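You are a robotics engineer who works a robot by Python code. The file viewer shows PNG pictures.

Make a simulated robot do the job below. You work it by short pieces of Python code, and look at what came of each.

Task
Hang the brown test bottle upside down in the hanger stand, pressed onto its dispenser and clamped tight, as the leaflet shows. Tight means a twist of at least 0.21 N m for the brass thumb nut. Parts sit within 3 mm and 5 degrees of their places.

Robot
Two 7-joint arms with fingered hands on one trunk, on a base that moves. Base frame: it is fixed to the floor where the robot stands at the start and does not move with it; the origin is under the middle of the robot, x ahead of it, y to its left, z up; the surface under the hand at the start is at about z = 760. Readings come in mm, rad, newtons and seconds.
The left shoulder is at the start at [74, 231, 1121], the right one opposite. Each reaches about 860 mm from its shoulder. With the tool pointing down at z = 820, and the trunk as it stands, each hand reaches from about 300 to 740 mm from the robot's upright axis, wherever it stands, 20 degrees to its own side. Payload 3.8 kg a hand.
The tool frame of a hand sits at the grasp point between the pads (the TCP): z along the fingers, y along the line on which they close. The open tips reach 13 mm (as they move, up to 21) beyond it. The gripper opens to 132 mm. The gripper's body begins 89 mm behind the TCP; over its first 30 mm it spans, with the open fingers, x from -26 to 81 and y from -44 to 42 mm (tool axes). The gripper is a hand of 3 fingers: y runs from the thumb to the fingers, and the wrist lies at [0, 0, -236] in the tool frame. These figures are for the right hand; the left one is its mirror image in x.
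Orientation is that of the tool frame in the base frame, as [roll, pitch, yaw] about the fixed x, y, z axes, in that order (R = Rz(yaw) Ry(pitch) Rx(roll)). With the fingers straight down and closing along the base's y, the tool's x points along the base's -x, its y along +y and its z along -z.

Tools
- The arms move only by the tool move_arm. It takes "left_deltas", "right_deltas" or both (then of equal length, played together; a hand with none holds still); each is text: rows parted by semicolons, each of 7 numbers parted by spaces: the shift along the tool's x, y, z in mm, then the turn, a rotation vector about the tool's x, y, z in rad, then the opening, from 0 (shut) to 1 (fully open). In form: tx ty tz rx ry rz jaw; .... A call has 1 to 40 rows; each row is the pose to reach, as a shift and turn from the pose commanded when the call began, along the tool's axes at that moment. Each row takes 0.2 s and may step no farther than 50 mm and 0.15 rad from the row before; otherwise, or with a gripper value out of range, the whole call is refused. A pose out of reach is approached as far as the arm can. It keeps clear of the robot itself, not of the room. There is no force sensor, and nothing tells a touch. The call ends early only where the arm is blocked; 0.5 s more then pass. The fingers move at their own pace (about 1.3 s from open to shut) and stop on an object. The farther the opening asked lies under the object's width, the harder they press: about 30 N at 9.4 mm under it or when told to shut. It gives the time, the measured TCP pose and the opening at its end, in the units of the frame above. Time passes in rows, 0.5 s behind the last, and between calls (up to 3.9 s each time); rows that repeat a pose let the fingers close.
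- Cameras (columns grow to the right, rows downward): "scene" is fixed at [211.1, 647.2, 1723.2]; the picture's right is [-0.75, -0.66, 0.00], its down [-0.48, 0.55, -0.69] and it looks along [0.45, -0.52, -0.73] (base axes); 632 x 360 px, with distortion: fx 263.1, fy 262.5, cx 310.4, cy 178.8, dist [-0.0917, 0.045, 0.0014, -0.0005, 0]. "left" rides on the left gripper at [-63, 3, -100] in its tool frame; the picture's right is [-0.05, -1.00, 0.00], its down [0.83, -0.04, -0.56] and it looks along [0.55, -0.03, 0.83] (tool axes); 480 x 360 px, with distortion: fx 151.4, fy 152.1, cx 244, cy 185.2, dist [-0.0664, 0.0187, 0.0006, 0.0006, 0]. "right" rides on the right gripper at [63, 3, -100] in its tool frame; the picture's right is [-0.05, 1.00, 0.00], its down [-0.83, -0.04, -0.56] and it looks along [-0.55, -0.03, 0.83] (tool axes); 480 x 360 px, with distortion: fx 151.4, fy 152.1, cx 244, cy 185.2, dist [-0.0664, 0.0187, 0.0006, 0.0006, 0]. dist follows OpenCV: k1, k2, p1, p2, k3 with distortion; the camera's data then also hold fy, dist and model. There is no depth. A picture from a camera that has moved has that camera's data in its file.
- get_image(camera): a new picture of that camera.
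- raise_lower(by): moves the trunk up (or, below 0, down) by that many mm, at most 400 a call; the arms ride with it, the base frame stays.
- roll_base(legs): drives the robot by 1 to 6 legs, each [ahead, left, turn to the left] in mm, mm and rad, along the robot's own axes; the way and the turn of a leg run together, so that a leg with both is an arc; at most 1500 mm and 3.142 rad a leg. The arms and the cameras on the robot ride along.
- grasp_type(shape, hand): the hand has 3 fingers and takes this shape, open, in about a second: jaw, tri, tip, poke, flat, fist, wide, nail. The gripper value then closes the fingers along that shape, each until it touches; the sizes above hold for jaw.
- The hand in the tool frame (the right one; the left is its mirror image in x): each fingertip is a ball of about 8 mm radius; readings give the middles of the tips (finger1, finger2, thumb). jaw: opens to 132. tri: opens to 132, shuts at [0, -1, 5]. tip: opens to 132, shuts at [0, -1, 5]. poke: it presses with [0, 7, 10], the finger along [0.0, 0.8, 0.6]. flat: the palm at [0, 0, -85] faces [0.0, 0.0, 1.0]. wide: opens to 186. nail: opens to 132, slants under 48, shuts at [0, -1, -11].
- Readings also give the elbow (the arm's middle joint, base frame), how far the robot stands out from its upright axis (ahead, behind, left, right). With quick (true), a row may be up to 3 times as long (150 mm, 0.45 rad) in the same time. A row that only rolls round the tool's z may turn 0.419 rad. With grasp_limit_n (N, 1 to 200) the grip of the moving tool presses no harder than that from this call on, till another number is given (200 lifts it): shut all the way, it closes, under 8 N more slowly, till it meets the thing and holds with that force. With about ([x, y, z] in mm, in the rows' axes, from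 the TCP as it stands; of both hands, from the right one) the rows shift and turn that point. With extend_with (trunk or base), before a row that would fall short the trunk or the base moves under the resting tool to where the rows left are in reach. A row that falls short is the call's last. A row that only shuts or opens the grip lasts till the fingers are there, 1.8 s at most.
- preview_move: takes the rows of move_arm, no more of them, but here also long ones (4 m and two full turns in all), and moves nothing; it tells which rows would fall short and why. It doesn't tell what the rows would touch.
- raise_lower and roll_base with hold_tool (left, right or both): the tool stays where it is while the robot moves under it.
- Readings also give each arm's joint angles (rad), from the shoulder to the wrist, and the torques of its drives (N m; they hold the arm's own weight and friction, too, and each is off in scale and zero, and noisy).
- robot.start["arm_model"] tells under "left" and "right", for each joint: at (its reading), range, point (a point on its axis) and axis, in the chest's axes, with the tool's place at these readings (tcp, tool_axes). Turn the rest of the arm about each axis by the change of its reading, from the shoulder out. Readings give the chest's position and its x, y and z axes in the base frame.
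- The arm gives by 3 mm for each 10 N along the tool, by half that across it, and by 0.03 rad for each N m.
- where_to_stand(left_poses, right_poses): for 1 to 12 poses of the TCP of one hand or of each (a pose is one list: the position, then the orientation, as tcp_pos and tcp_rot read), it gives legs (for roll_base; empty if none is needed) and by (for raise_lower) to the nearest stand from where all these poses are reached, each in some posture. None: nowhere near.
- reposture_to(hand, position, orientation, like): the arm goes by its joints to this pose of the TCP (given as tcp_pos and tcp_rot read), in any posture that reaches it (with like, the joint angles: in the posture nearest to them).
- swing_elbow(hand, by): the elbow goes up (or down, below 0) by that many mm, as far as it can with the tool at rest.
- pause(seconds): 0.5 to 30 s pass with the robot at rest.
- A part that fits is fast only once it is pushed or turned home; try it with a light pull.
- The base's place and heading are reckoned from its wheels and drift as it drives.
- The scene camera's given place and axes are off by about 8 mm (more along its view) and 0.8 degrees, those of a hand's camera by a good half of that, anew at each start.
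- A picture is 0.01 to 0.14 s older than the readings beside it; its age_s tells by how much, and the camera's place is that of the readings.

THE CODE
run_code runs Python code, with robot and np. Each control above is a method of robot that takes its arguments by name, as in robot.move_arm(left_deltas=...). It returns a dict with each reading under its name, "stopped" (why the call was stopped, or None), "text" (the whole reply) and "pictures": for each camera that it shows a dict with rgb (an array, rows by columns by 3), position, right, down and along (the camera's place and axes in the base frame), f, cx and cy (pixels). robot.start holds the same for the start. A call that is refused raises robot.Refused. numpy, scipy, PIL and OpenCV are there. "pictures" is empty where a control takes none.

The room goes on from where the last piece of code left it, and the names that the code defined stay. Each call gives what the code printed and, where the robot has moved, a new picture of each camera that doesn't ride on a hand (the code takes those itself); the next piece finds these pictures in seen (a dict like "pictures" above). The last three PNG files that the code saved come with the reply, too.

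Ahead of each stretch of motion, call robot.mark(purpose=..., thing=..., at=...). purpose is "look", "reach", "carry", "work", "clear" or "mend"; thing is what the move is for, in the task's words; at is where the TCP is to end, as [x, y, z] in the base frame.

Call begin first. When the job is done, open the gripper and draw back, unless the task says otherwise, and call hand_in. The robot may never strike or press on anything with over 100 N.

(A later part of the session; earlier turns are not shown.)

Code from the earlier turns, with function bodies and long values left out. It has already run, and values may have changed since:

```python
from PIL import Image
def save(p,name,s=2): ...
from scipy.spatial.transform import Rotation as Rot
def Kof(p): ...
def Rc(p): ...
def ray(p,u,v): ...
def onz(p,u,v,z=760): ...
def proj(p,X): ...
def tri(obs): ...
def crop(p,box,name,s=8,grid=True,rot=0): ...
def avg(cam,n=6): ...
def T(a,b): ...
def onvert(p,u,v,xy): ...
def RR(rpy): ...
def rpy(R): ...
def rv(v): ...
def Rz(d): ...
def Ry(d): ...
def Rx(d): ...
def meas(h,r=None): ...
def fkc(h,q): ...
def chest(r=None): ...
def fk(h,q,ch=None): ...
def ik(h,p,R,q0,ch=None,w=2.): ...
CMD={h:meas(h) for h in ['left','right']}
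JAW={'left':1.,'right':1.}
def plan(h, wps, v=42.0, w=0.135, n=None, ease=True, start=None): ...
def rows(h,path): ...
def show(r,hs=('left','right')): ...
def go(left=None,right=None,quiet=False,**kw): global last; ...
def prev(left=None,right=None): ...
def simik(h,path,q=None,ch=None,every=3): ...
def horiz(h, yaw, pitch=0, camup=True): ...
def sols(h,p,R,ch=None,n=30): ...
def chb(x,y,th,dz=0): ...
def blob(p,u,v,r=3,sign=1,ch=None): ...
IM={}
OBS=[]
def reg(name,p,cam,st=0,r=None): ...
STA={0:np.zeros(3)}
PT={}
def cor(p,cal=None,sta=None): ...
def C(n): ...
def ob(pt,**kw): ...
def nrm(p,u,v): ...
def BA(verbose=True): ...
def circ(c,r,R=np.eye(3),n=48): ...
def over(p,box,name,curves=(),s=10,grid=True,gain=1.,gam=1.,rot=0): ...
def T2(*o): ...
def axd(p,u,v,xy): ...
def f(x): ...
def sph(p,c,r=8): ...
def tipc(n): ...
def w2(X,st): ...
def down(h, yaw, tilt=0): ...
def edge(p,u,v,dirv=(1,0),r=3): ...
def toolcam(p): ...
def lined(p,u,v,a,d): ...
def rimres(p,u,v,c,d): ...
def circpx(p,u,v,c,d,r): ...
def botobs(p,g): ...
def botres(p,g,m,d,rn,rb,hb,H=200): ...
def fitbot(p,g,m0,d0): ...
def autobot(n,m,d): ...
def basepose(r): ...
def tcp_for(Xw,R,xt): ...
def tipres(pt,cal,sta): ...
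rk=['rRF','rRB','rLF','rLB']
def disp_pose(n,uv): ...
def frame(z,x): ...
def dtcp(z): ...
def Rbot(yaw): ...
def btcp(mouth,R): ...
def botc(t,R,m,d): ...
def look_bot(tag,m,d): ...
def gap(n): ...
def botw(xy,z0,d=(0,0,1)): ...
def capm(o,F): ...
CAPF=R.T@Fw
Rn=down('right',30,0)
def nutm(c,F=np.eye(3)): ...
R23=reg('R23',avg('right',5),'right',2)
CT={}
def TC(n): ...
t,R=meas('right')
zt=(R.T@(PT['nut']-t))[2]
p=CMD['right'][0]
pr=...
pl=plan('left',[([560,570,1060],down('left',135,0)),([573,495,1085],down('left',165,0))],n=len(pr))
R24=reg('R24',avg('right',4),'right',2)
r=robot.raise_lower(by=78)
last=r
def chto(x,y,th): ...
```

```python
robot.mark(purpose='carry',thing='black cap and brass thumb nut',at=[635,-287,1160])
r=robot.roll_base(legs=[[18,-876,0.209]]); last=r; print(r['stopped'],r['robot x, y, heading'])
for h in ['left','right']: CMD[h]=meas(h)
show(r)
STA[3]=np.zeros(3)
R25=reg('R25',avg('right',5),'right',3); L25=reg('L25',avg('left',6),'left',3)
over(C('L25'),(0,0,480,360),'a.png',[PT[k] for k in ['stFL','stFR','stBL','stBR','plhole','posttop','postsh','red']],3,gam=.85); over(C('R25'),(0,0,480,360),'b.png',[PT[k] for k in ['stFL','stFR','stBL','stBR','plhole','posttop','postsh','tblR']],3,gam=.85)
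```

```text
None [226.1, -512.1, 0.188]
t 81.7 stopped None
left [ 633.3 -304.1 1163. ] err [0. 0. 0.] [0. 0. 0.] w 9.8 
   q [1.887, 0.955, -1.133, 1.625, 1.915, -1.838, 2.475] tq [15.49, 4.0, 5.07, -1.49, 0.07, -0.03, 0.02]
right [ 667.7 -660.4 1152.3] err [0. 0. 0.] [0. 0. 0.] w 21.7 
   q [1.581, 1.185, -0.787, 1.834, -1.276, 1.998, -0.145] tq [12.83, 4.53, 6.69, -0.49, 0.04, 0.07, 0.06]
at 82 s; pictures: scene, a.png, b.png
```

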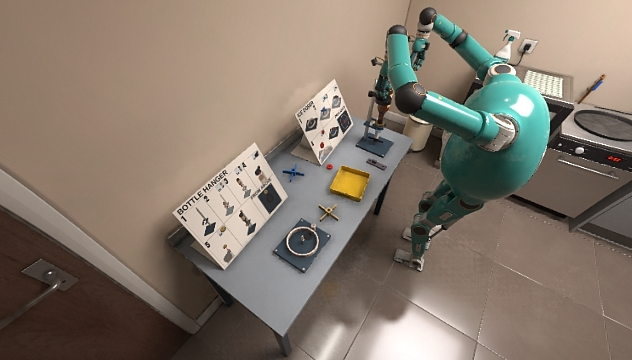

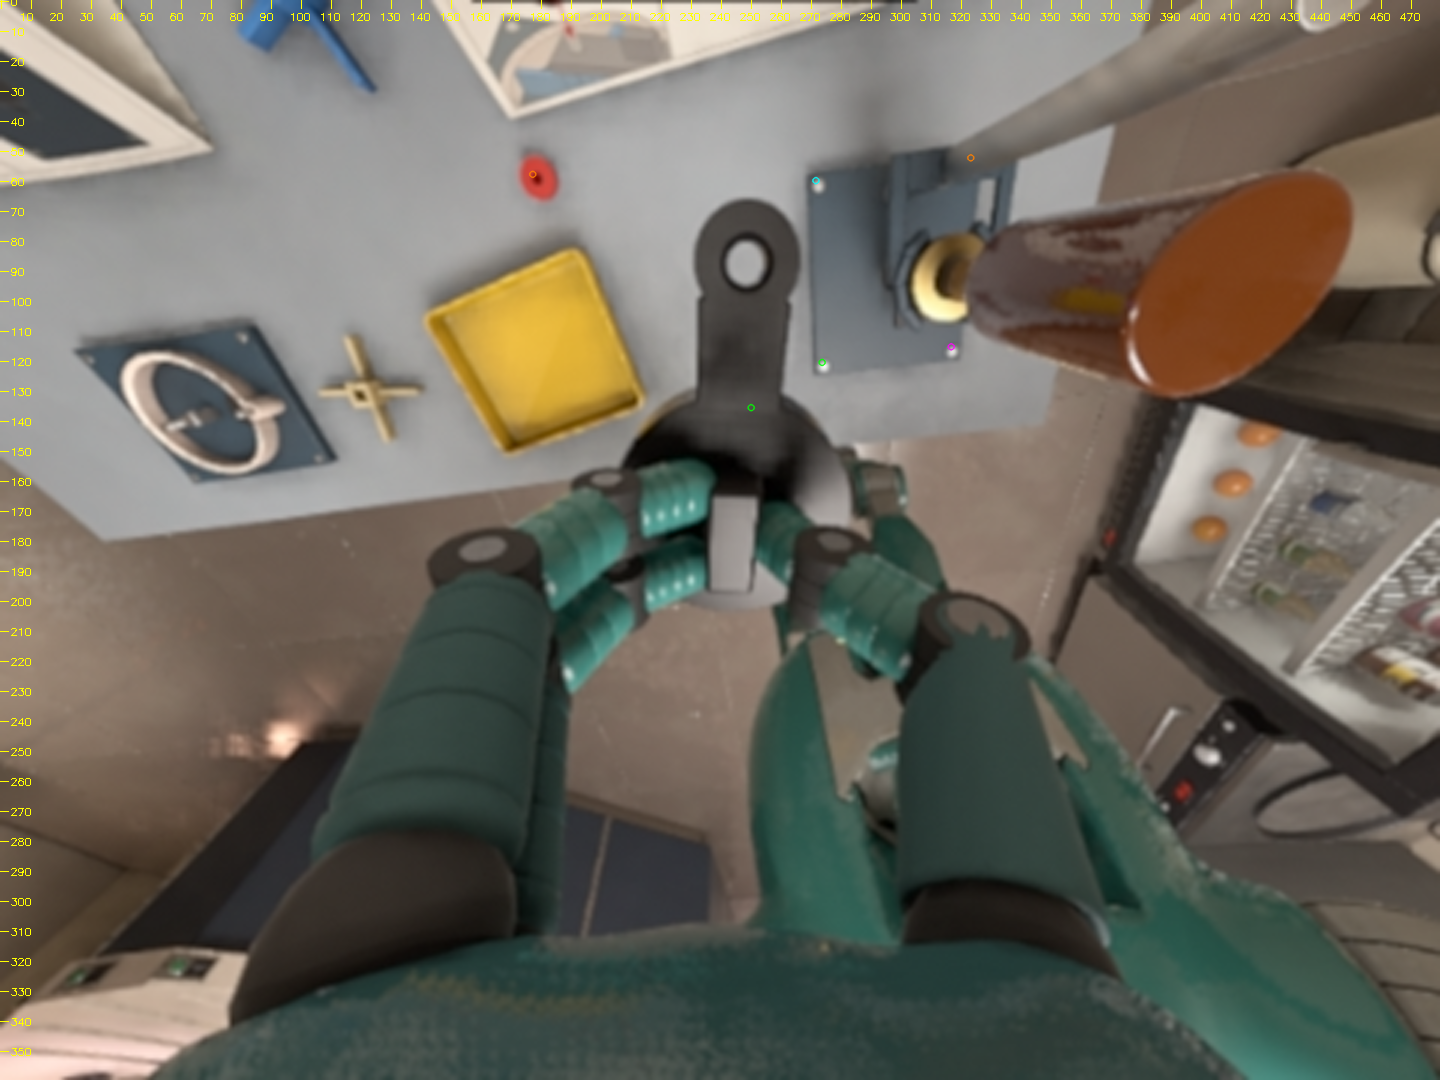

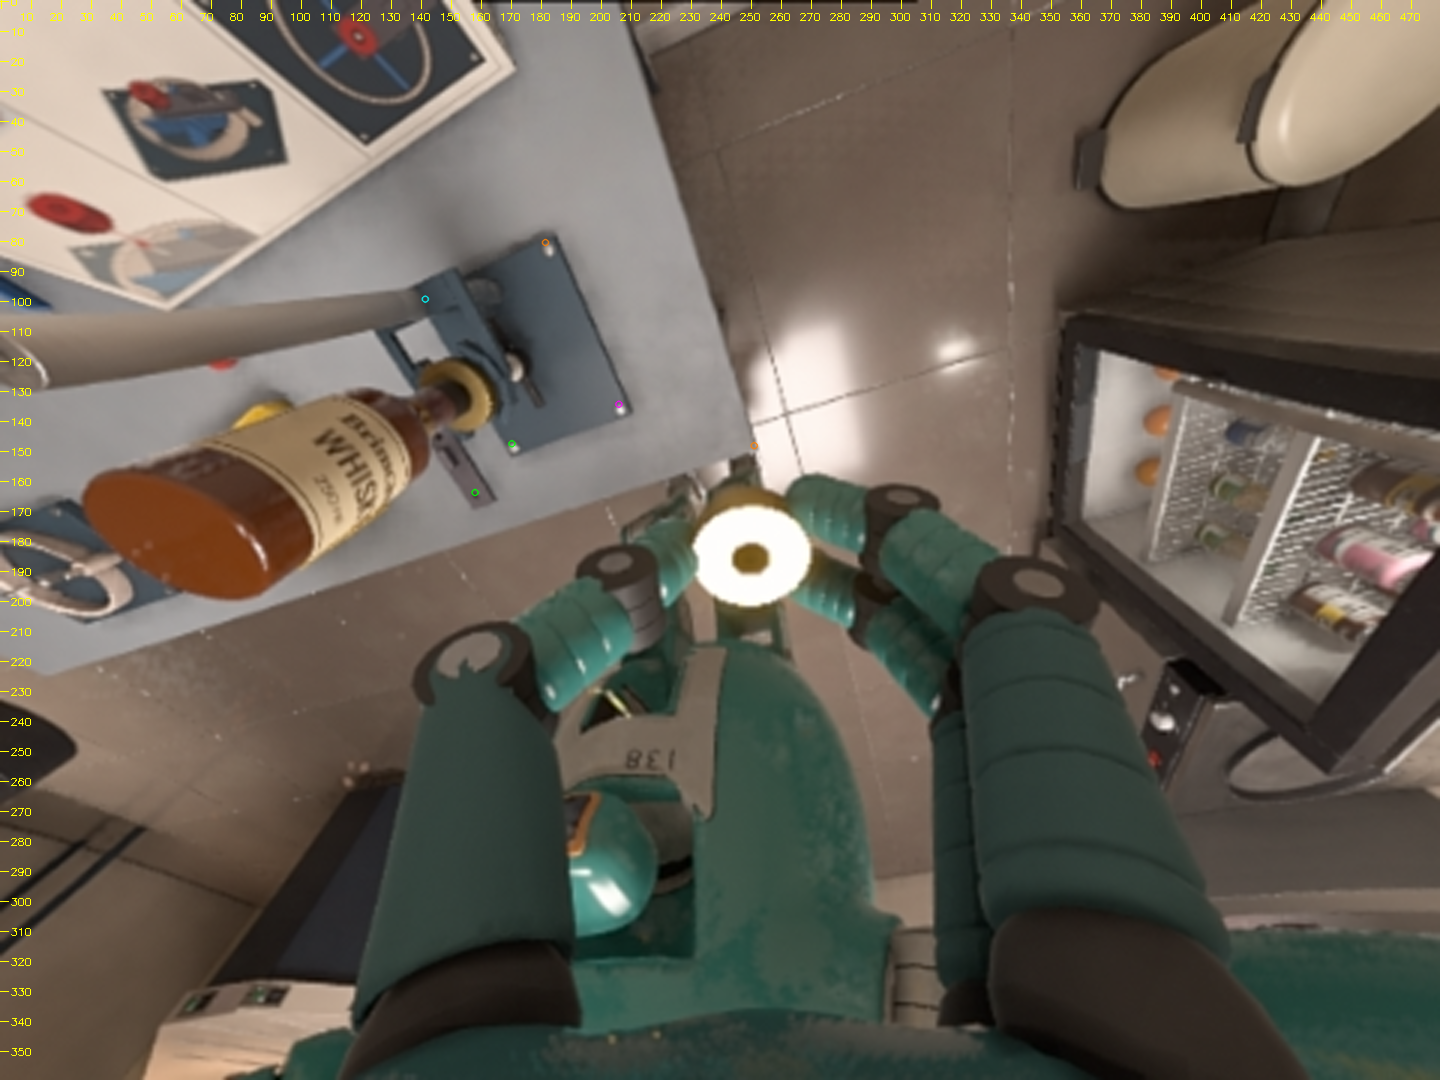

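```python
REF=3
ob('stFL',L25=blob(L25,274,121.7,3),R25=blob(R25,171,149,2)); ob('stFR',L25=blob(L25,317,116.7,3),R25=blob(R25,206.7,136,3)); ob('stBL',L25=blob(L25,272.3,61.7,3)); ob('stBR',R25=blob(R25,182.7,82.7,3))
ob('red',L25=(178.7,59,1)); ob('leafB',L25=(170.7,39,1),R25=(56,103,1)); ob('leafB2',R25=(171.7,23,1)); ob('red2',R25=(119,12.3,1)); ob('tblR',L25=(346.3,141.3,1),R25=(251,150.5,1)); ob('tblL',L25=(34.7,180,1))
BA(False); print(STA)
for k in rk+['postsh','posttop']: print(k,PT[k])
for o in OBS:
    if o[1] in('L25','R25'): print(o[:2],proj(C(o[1]),PT[o[0]])-o[2:4])
RC=np.mean([PT[k] for k in rk],0)[:2]; POST=PT['posttop'][:2].copy(); print(RC,POST)
cs=[circ([*RC,1115.5],28.5),circ([*POST,1106.5],9.7),circ([*RC,916],26)]
over(C('L25'),(290,0,480,145),'a.png',cs,7); over(C('R25'),(0,90,190,210),'b.png',cs,7)
```

```text
{0: array([-8.5 ,  0.64, -0.  ]), 1: array([-5.52,  0.42, -0.01]), 2: array([-5.5 , -2.72, -0.01]), 3: array([0., 0., 0.])}
rRF [ 659.86 -475.78  905.42]
rRB [ 722.67 -467.56  905.88]
rLF [ 654.45 -437.41  906.69]
rLB [ 716.34 -431.22  905.69]
postsh [ 751.23 -445.05 1105.79]
posttop [ 751.16 -445.26 1140.26]
('stFL', 'L25') [-0.27  0.15]
('stFL', 'R25') [ 0.05 -0.06]
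('stFR', 'L25') [-0.31  0.18]
('stFR', 'R25') [ 0.32 -0.22]
('stBL', 'L25') [-0.    0.15]
('stBR', 'R25') [ 0.28 -0.29]
('red', 'L25') [-0.34  0.05]
('leafB', 'L25') [-1.35  0.21]
('leafB', 'R25') [ 0.14 -0.21]
('leafB2', 'R25') [0.02 0.25]
('red2', 'R25') [ 0.32 -0.83]
('tblR', 'L25') [ 0.3  -0.02]
('tblR', 'R25') [ 0.25 -0.49]
('tblL', 'L25') [-0.62  0.67]
[ 688.33 -452.99] [ 751.16 -445.26]
at 82 s; pictures: a.png, b.png
```

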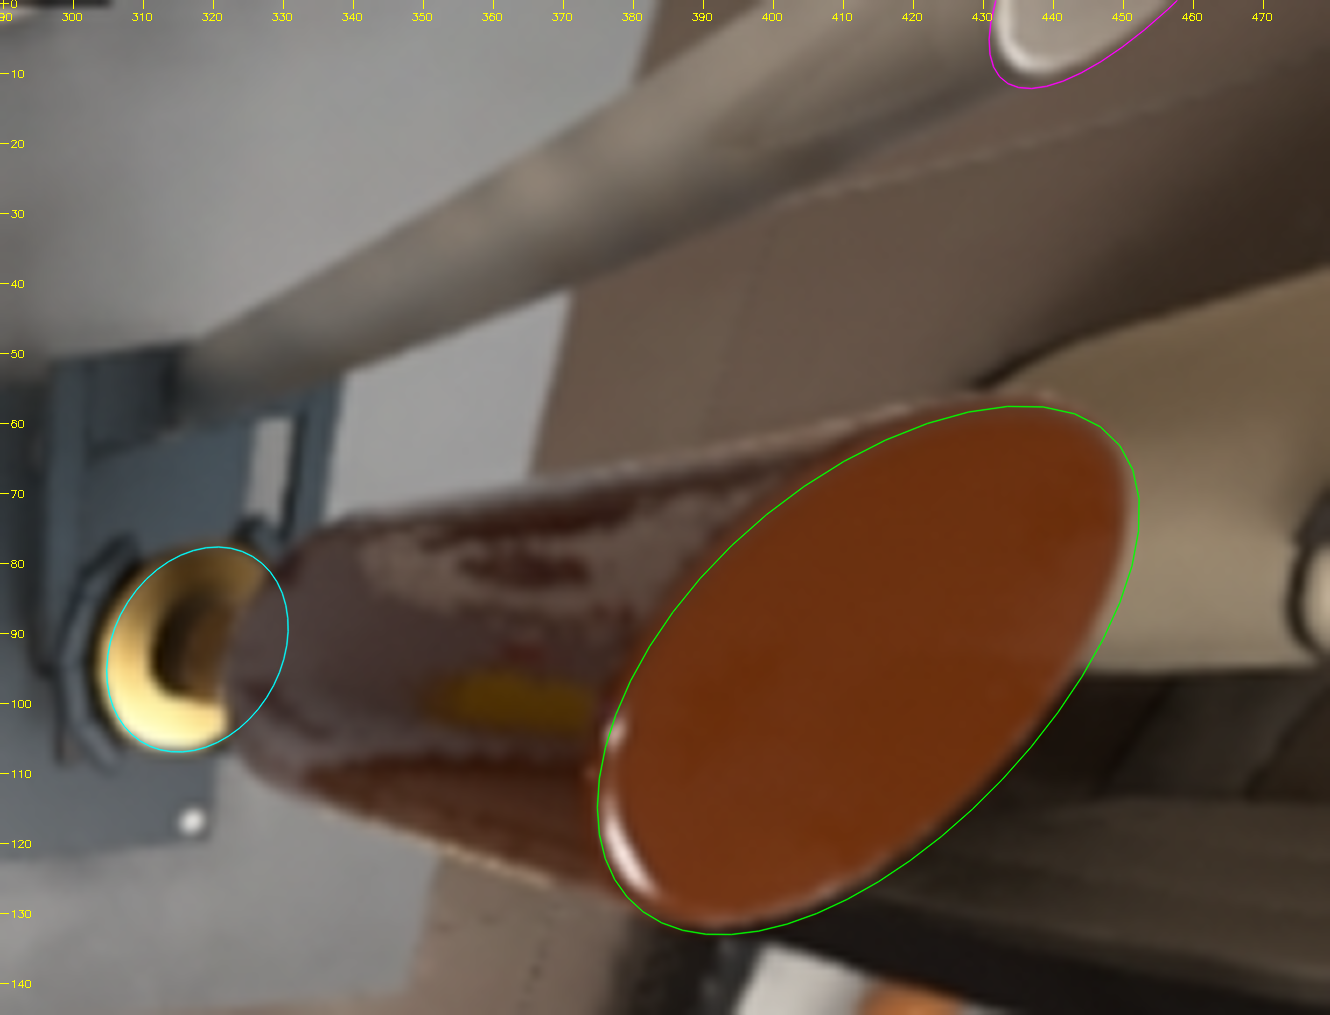

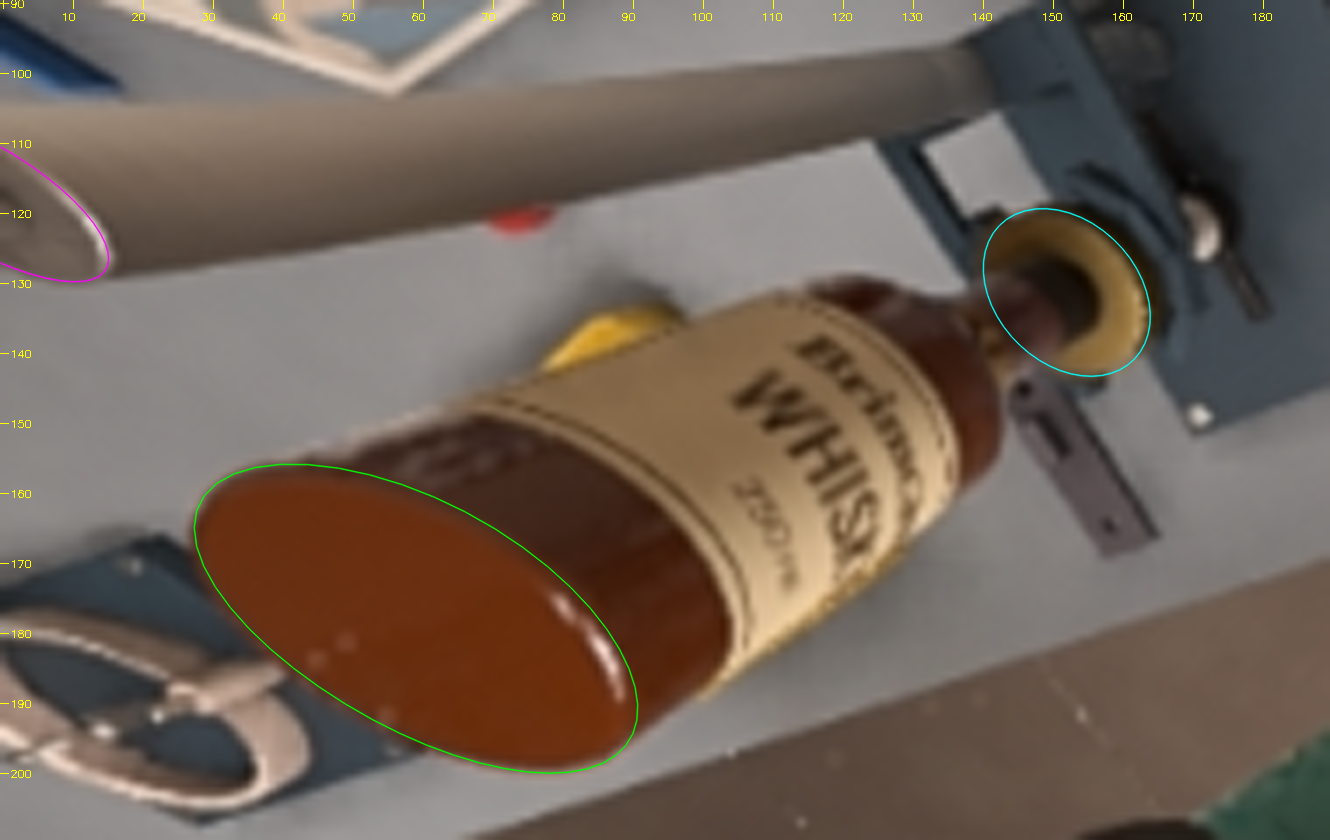

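```python
tcL=TC('L25')
hole_t=onz(tcL,*blob(L25,248.2,87,9),13.4); print(hole_t,blob(L25,248.2,87,9))
hole_t=onz(tcL,248.3,86.8,13.4); cup_t=(onz(tcL,244.6,163.3,-1.5)+onz(tcL,243.3,196.3,-1.5))/2; cup_t[2]=13.4; print(hole_t,cup_t)
Fc=frame(CAPF[:,2],hole_t-cup_t)
ang=np.degrees(np.arctan2(*(POST-RC)[::-1])); Rcap=Rz(ang)@Fc.T
def ctcp(ztop): return np.r_[POST,ztop]-Rcap@hole_t
print(ctcp(1165),rpy(Rcap))
p=CMD['left'][0]
pl=plan('left',[([655,-360,1188],down('left',181)),(ctcp(1173)+[0,12,0],Rcap),(ctcp(1166),Rcap)],n=16)
pr=plan('right',[([690,-650,1170],down('right',230)),([715,-635,1180],down('right',275))],n=16)
prev(left=pl,right=pr)
robot.mark(purpose='carry',thing='black cap',at=ctcp(1124).round().tolist())
go(left=pl,right=pr)
R26=reg('R26',avg('right',5),'right',3); L26=reg('L26',avg('left',8),'left',3)
t,R=meas('left'); print('hole',t+R@hole_t,'cup',t+R@cup_t)
over(C('L26'),(200,50,300,150),'a.png',[circ([*POST,1140.3],4),circ([*POST,1106],9.7)],12,gam=.8); over(C('R26'),(0,0,480,360),'b.png',[],3)
```

```text
[-63.11   1.06  13.4 ] (np.float64(248.05), np.float64(87.23))
[-63.37   0.91  13.4 ] [-0.25  0.4  13.4 ]
[ 688.29 -453.3  1178.34] [-3.13  0.   -3.03]
every row is in reach
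left fingertips at the last pose, as now bent (base frame): [[699.0, -440.0, 1173.0], [675.0, -443.0, 1173.0], [690.0, -466.0, 1174.0]]
right fingertips at the last pose, as now bent (base frame): [[731.0, -621.0, 1175.0], [733.0, -645.0, 1175.0], [695.0, -636.0, 1176.0]]
t 85.3 stopped None
left [ 688.5 -453.  1177.7] err [ 0.21  0.3  -1.64] [-0.24  0.09 -0.27] w 9.9 
   q [2.105, 0.51, -1.307, 1.143, 1.967, -1.765, 2.627] tq [16.28, 6.19, 4.3, -1.95, 0.04, 0.02, 0.01]
right [ 713.7 -634.2 1181.2] err [-1.3  0.8  1.2] [ 0.22  0.17 -0.12] w 21.7 
   q [1.93, 1.152, -1.25, 1.571, -1.185, 1.836, -2.133] tq [14.1, 2.83, 6.98, -1.58, 0.0, 0.04, 0.03]
hole [ 751.39 -445.31 1164.23] cup [ 688.7  -452.72 1164.3 ]
at 85 s; pictures: scene, a.png, b.png
```

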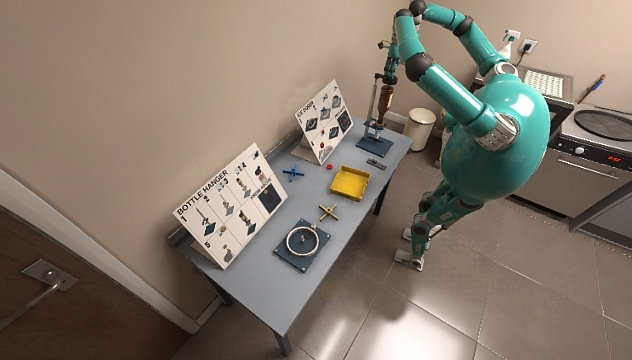

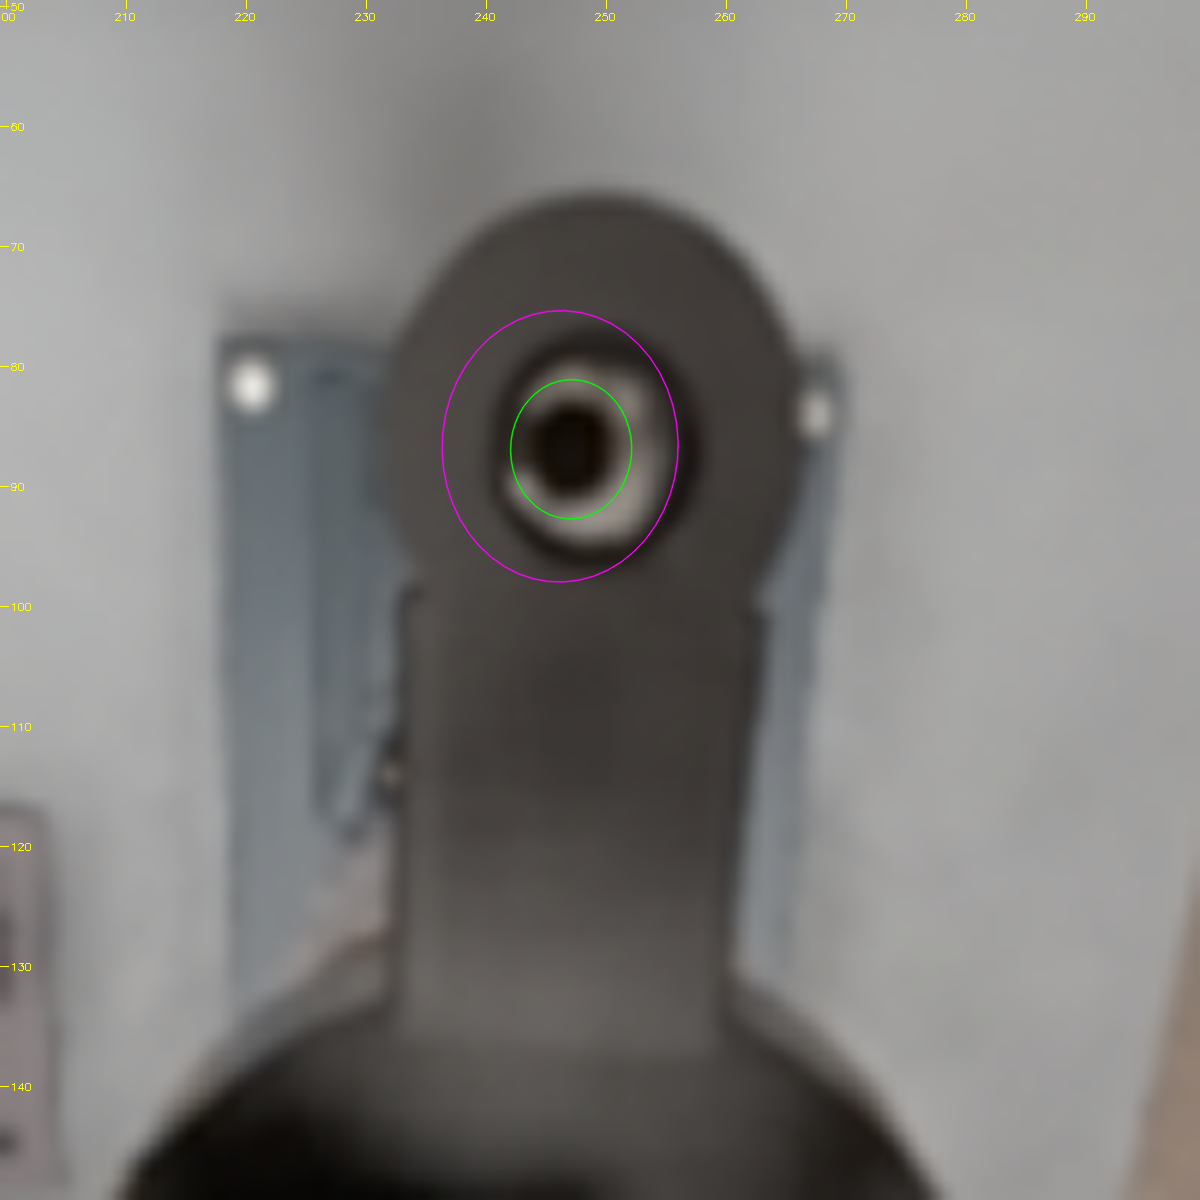

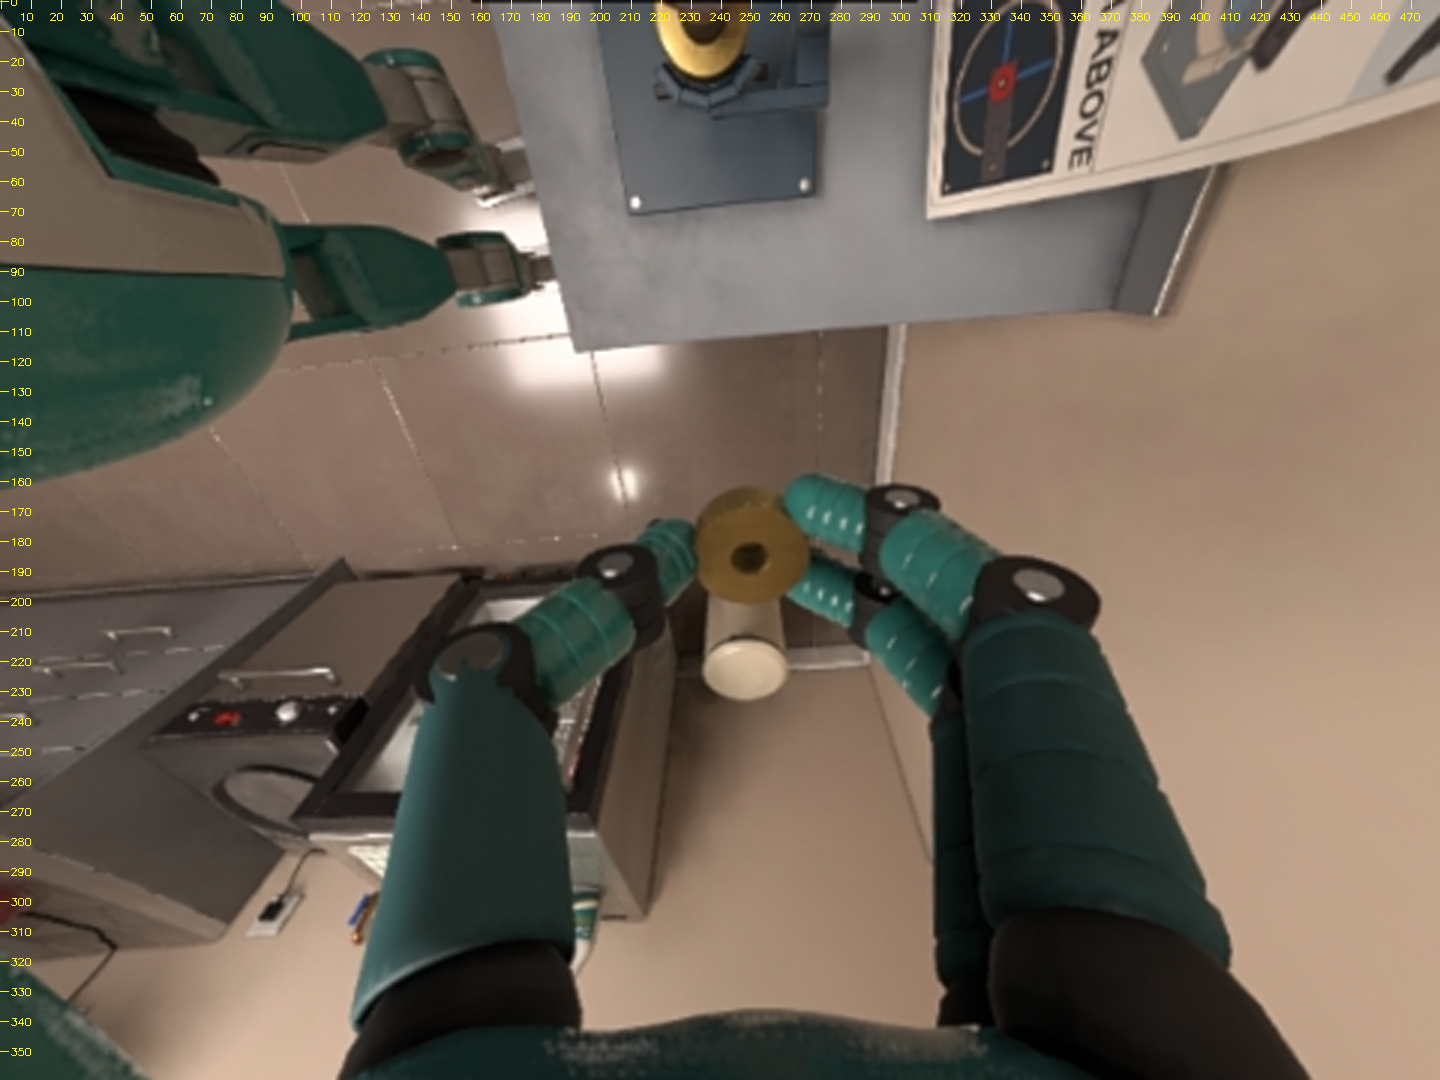

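```python
p=CMD['left'][0]+[0.2,1.0,0]
go(left=plan('left',[(p-[0,0,4],None),(p-[0,0,26],None)],v=7))
L27=reg('L27',avg('left',6),'left',3)
t,R=meas('left'); print('hole',t+R@hole_t,'cup',t+R@cup_t)
Image.fromarray(np.hstack([over(p_,(195,55,300,210),None,(),6,gam=.7) for p_ in (L26,L27)])).save('a.png')
```

```text
t 87.0 stopped None
left [ 688.  -452.5 1151.8] err [-0.49 -0.2  -1.54] [-0.24  0.09 -0.27] w 9.9 
   q [2.061, 0.52, -1.316, 1.206, 1.943, -1.719, 2.655] tq [16.36, 6.12, 4.47, -2.11, 0.04, -0.06, -0.06]
hole [ 750.89 -444.81 1138.33] cup [ 688.2  -452.22 1138.4 ]
at 87 s; pictures: scene, a.png
```

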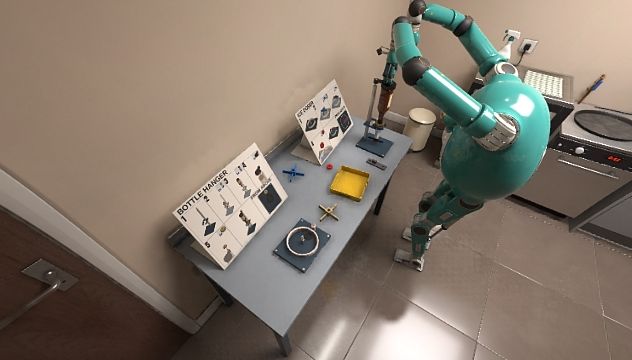

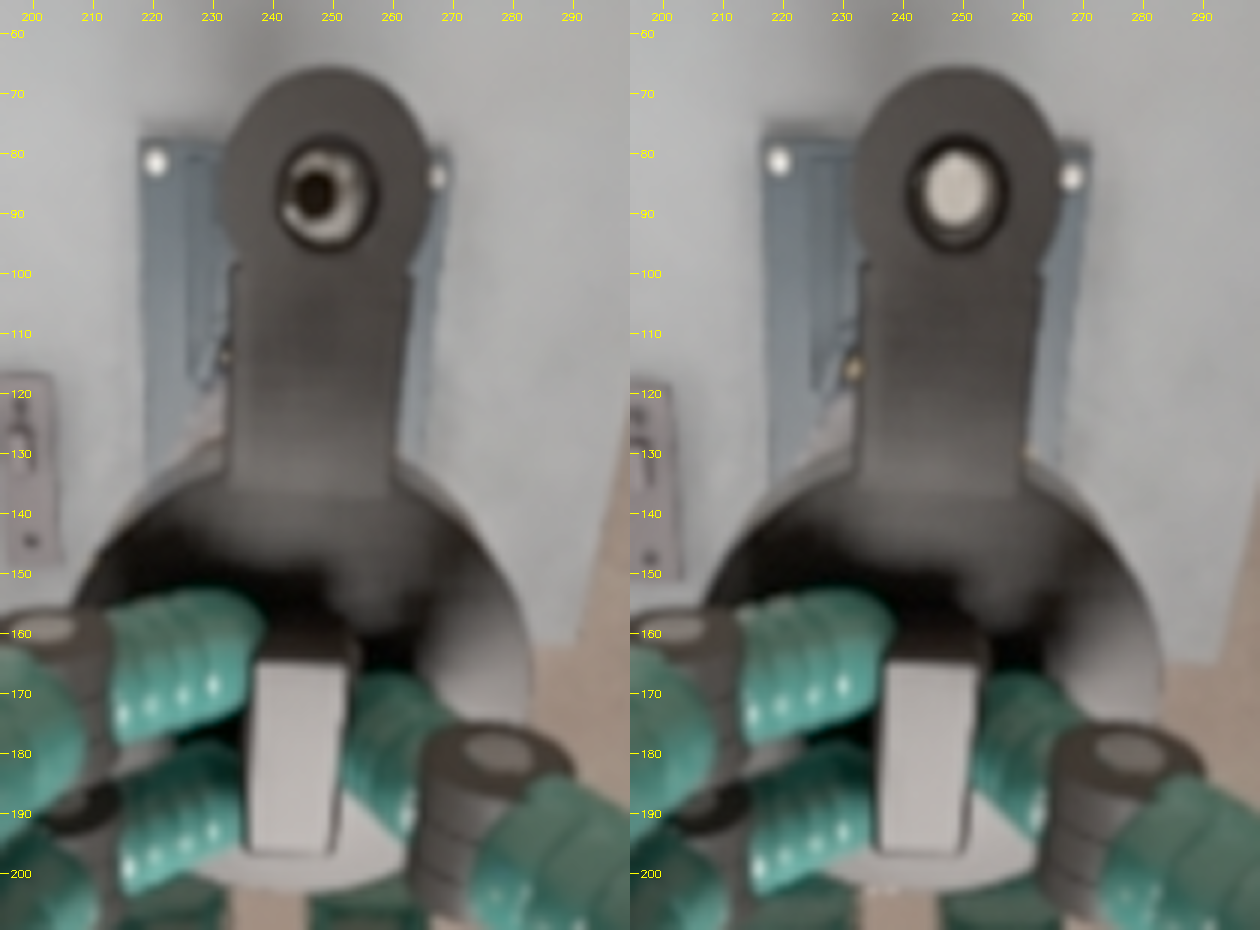

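```python
p=CMD['left'][0]+[0.3,-0.2,0]
go(left=plan('left',[(p-[0,0,18.5],None)],v=5))
L28=reg('L28',avg('left',6),'left',3)
t,R=meas('left'); print('hole',t+R@hole_t,'cup',t+R@cup_t)
Image.fromarray(np.hstack([over(p_,(195,55,300,210),None,(),6,gam=.7) for p_ in (L27,L28)])).save('a.png')
S3=avg('scene',8); crop(S3,(355,55,415,160),'b.png',10)
```

```text
t 88.4 stopped None
left [ 687.7 -452.7 1137.5] err [-1.09 -0.2   2.66] [-0.06  0.05 -0.1 ] w 10.0 
   q [2.035, 0.52, -1.321, 1.23, 1.927, -1.698, 2.667] tq [12.03, 3.94, 2.51, -0.02, 0.2, -0.09, 0.04]
hole [ 750.58 -444.78 1124.09] cup [ 687.91 -452.38 1124.1 ]
at 88 s; pictures: scene, a.png, b.png
```

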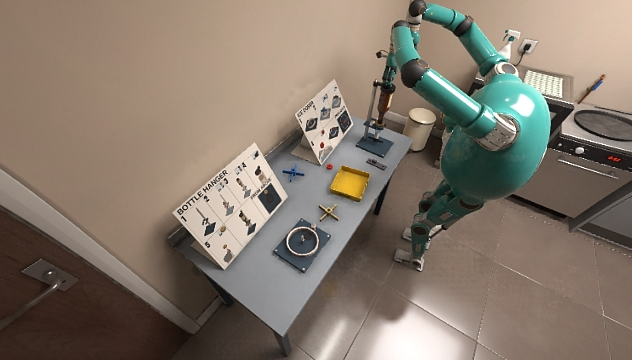

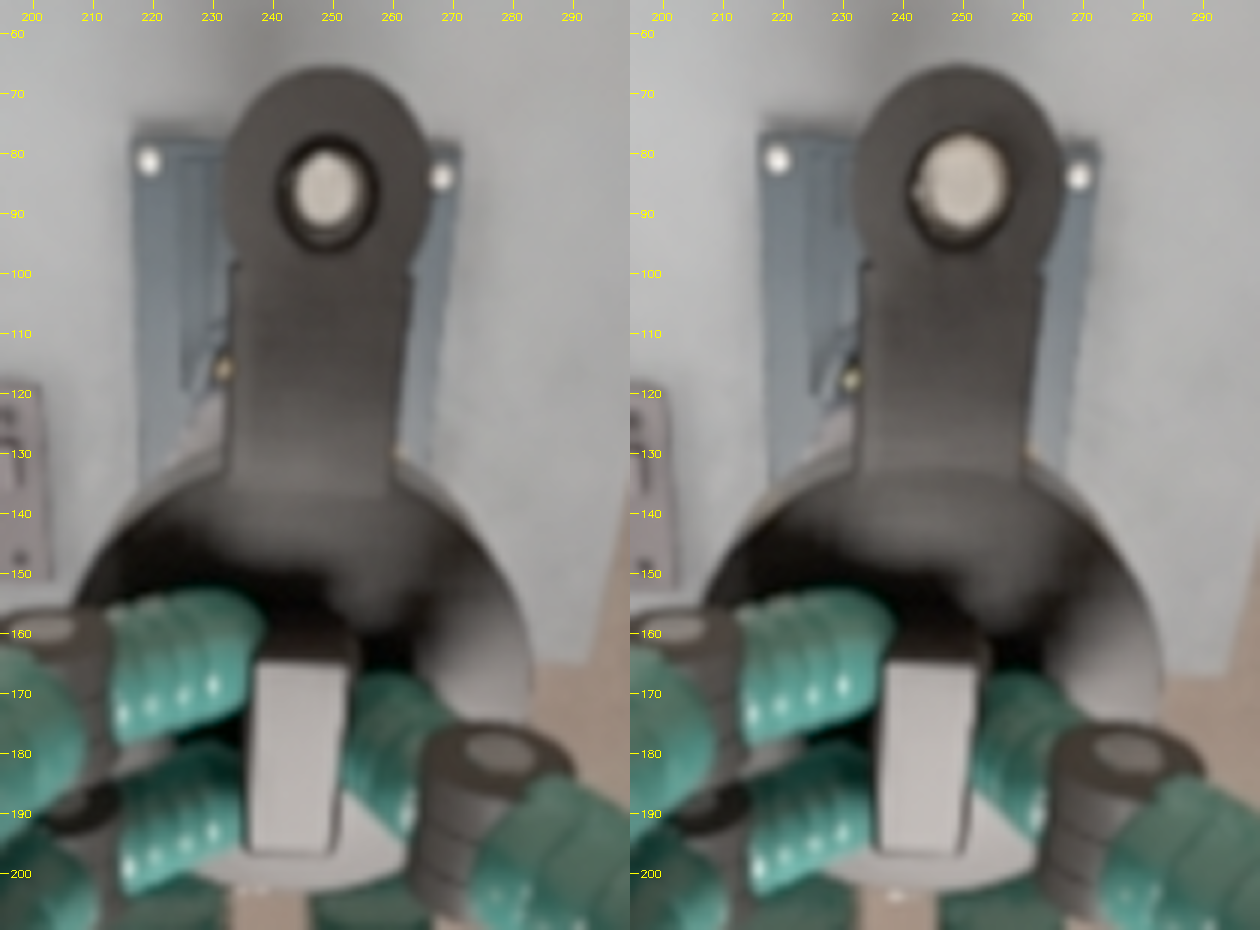

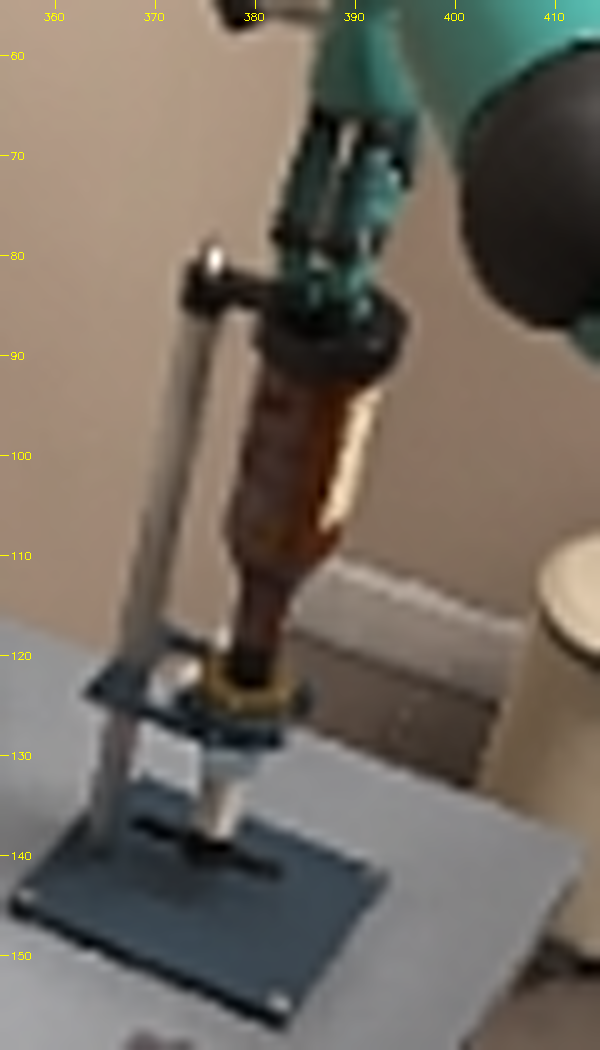

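```python
pc,Rq=CMD['left']; pu=pc+[0,0,3.5]
def obsA(yaw,pitch,dist,zc):
    R=horiz('left',yaw,pitch,True); cam=np.r_[POST-dist*np.array([np.cos(np.radians(yaw)),np.sin(np.radians(yaw))]),zc]
    return cam-R@CT['left']['position'],R
JAW['left']=0.3
for yaw,pitch,zc in [(-50,10,1175),(-35,10,1175),(-30,0,1165)]:
    po,Ro=obsA(yaw,pitch,205,zc)
    pl=plan('left',[(pu+[0,0,28],Rq,0.3),([680,-385,1175],horiz('left',-15,70),0.4),([670,-355,1140],horiz('left',yaw,35),0.5),(po,Ro,0.6)],start=(pu,Rq))
    print(yaw,pitch,po,len(pl)); prev(left=pl); simik('left',pl,every=5)
JAW['left']=0.
```

```text
-50 10 [ 674.43 -359.65 1095.44] 16
every row is in reach
left fingertips at the last pose, as now bent (base frame): [[688.0, -357.0, 1105.0], [685.0, -354.0, 1082.0], [667.0, -371.0, 1094.0]]
0 [ 688.79 -452.5  1158.66] [ 2.07  0.52 -1.31  1.19  1.94 -1.74  2.65] 0.0 elbow [ 499.52 -227.18 1333.85]
5 [ 678.62 -380.87 1170.18] [ 1.93  0.97 -1.19  1.82  1.7  -1.42  2.38] 0.0 elbow [ 442.53  -88.17 1324.58]
10 [ 671.   -358.01 1143.51] [ 1.51  1.31 -1.03  2.12  1.64 -0.79  1.82] 0.0 elbow [ 359.06    8.7  1250.67]
15 [ 674.43 -359.65 1095.44] [ 0.99  1.3  -0.93  2.18  1.27 -0.13  1.73] 0.0 elbow [ 315.62   31.86 1153.67]
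-35 10 [ 654.89 -382.42 1095.44] 15
every row is in reach
left fingertips at the last pose, as now bent (base frame): [[667.0, -377.0, 1105.0], [664.0, -374.0, 1082.0], [651.0, -395.0, 1094.0]]
0 [ 688.79 -452.5  1158.36] [ 2.07  0.52 -1.31  1.19  1.94 -1.73  2.65] 0.0 elbow [ 499.56 -227.1  1333.71]
5 [ 678.46 -380.39 1169.63] [ 1.94  0.97 -1.2   1.84  1.68 -1.42  2.42] 0.0 elbow [ 442.08  -88.71 1326.29]
10 [ 668.26 -358.16 1134.87] [ 1.51  1.34 -1.09  2.31  1.13 -0.75  2.38] 0.0 elbow [ 350.56   13.12 1250.91]
14 [ 654.89 -382.42 1095.44] [ 0.9   1.16 -0.84  2.44  0.23 -0.66  2.71] 0.0 elbow [ 330.45   17.24 1108.75]
-30 0 [ 660.56 -397.28 1102.3 ] 16
every row is in reach
left fingertips at the last pose, as now bent (base frame): [[671.0, -389.0, 1113.0], [671.0, -389.0, 1089.0], [657.0, -411.0, 1101.0]]
0 [ 688.79 -452.5  1158.45] [ 2.07  0.52 -1.31  1.19  1.94 -1.73  2.65] 0.0 elbow [ 499.55 -227.12 1333.75]
5 [ 678.33 -379.99 1169.16] [ 1.94  0.97 -1.2   1.85  1.67 -1.41  2.44] 0.0 elbow [ 441.42  -88.02 1326.52]
10 [ 668.55 -361.5  1134.21] [ 1.49  1.31 -1.09  2.37  0.93 -0.84  2.6 ] 0.0 elbow [ 358.98    9.82 1244.84]
15 [ 660.56 -397.28 1102.3 ] [ 0.83  1.01 -0.9   2.44 -0.2  -0.76  2.9 ] 0.0 elbow [ 342.33   -5.09 1063.22]
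at 88 s; pictures: scene
```

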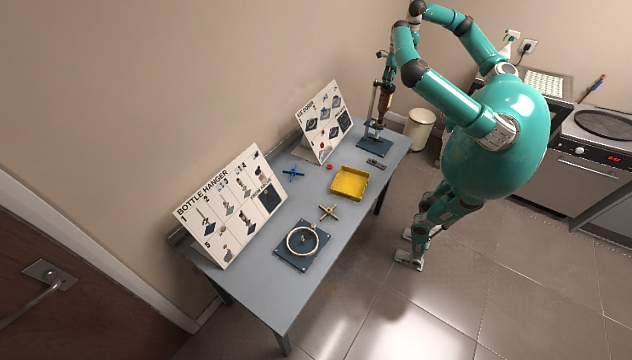

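```python
po,Ro=obsA(-58,8,200,1165); print(po)
robot.mark(purpose='clear',thing='black cap',at=po.round().tolist())
go(left=[(pu,Rq,0.),(pu,Rq,0.25)],quiet=True)
pl=plan('left',[(pu+[0,0,28],Rq,0.25),([688,-385,1175],horiz('left',-15,70),0.25),([690,-350,1140],horiz('left',-48,35),0.25),(po,Ro,0.25)],n=18)
tcR=TC('R26'); nut_t=onz(tcR,250.6,185.6,0.0); print('nut top in tool',nut_t)
Rn=down('right',320,0)
def ntcp(zt,R): return np.r_[POST,zt]-R@nut_t
pr=plan('right',[([740,-540,1190],down('right',295)),(ntcp(1180,Rn),Rn)],n=10)
pr=[(CMD['right'][0],CMD['right'][1],0.)]*8+pr
prev(left=pl,right=pr); simik('right',pr,every=6); q=simik('left',pl,every=6)
for a,b in list(zip(pl,pr))[7:]: print(np.linalg.norm((a[0]-236*a[1][:,2])-(b[0]-236*b[1][:,2])).round(),np.linalg.norm(a[0]-b[0]).round(),np.linalg.norm(a[0]+a[1]@[-63,0,-100]-b[0]-b[1]@[63,0,-100]).round())
```

```text
[ 691.19 -356.35 1088.64]
nut top in tool [-2.42  2.56  0.  ]
every row is in reach
left fingertips at the last pose, as now bent (base frame): [[713.0, -350.0, 1099.0], [709.0, -348.0, 1075.0], [674.0, -368.0, 1087.0]]
right fingertips at the last pose, as now bent (base frame): [[749.0, -424.0, 1175.0], [768.0, -439.0, 1175.0], [735.0, -460.0, 1176.0]]
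0 [ 715. -635. 1180.] [ 1.93  1.15 -1.25  1.56 -1.19  1.84 -2.14] 0.0 elbow [ 558.9  -874.02 1327.  ]
6 [ 715. -635. 1180.] [ 1.93  1.15 -1.25  1.56 -1.19  1.84 -2.14] 0.0 elbow [ 558.9  -874.02 1327.  ]
12 [ 741.17 -525.57 1188.47] [ 1.99  0.8  -1.25  1.23 -1.25  1.86 -2.54] 0.0 elbow [ 590.31 -766.15 1330.74]
17 [ 747.66 -445.67 1180.  ] [ 2.03  0.55 -1.25  0.96 -1.31  1.86 -2.93] 0.0 elbow [ 589.95 -683.01 1325.33]
0 [ 688.79 -452.5  1156.59] [ 2.07  0.51 -1.31  1.19  1.94 -1.73  2.65] 0.0 elbow [ 500.02 -226.56 1332.5 ]
6 [ 688.39 -378.19 1168.19] [ 1.91  0.98 -1.18  1.82  1.68 -1.38  2.34] 0.0 elbow [ 441.37  -82.52 1318.71]
12 [ 690.08 -350.41 1136.65] [ 1.43  1.31 -1.01  2.07  1.67 -0.68  1.67] 0.0 elbow [ 355.45   14.22 1233.02]
17 [ 691.19 -356.35 1088.64] [ 0.79  1.08 -0.61  1.98  2.06 -0.44  0.8 ] 0.0 elbow [ 324.1    10.91 1077.38]
354.0 264.0 203.0
371.0 257.0 203.0
378.0 239.0 191.0
386.0 221.0 182.0
394.0 205.0 175.0
403.0 190.0 172.0
414.0 174.0 170.0
425.0 160.0 171.0
437.0 148.0 174.0
445.0 142.0 177.0
449.0 140.0 179.0
at 90 s; pictures: scene
```

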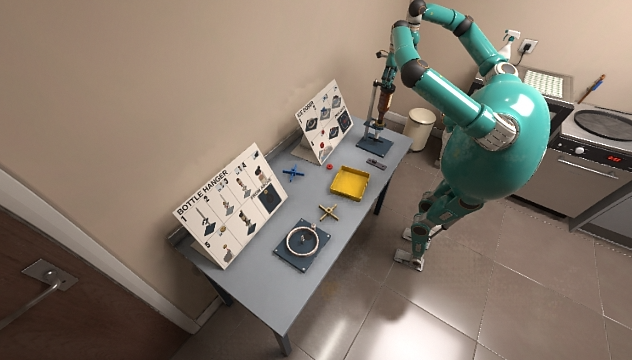

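```python
nut_t=np.array([-1.0,2.6,-0.5]); Rn=down('right',312,0)
pr=plan('right',[([740,-540,1190],down('right',292)),(ntcp(1178,Rn),Rn)],n=10)
pr=[(CMD['right'][0],CMD['right'][1],0.)]*8+pr
robot.mark(purpose='carry',thing='brass thumb nut',at=ntcp(1155,Rn).round().tolist())
go(left=pl,right=pr)
R29=reg('R29',avg('right',6),'right',3); L29=reg('L29',avg('left',8),'left',3)
t,R=meas('right'); nw=t+R@nut_t; print('nut',nw)
st=[circ([*POST,1140.3],4),circ([*POST,1124],12),circ([*POST,1106],9.7),circ([*RC,1124],35)]
over(C('L29'),(0,0,480,360),'a.png',st+nutm(nw),3); over(C('R29'),(190,120,320,215),'b.png',st[:2]+nutm(nw),10,gam=.8)
```

```text
t 94.2 stopped None
left [ 691.  -355.7 1086.6] err [-0.19  0.65 -2.04] [ 0.15 -0.01 -0.16] w 33.5 
   q [0.815, 1.119, -0.651, 1.988, 2.129, -0.412, 0.74] tq [12.42, 8.32, 5.37, 2.34, 0.24, 0.58, 0.02]
right [ 745.8 -447.1 1177.8] err [-2.76 -0.84  0.3 ] [ 0.02 -0.02 -0.11] w 21.7 
   q [2.051, 0.569, -1.3, 0.986, -1.264, 1.827, -2.782] tq [16.71, 5.45, 5.76, -0.88, 0.04, -0.08, 0.09]
nut [ 748.4  -446.11 1178.3 ]
at 94 s; pictures: scene, a.png, b.png
```

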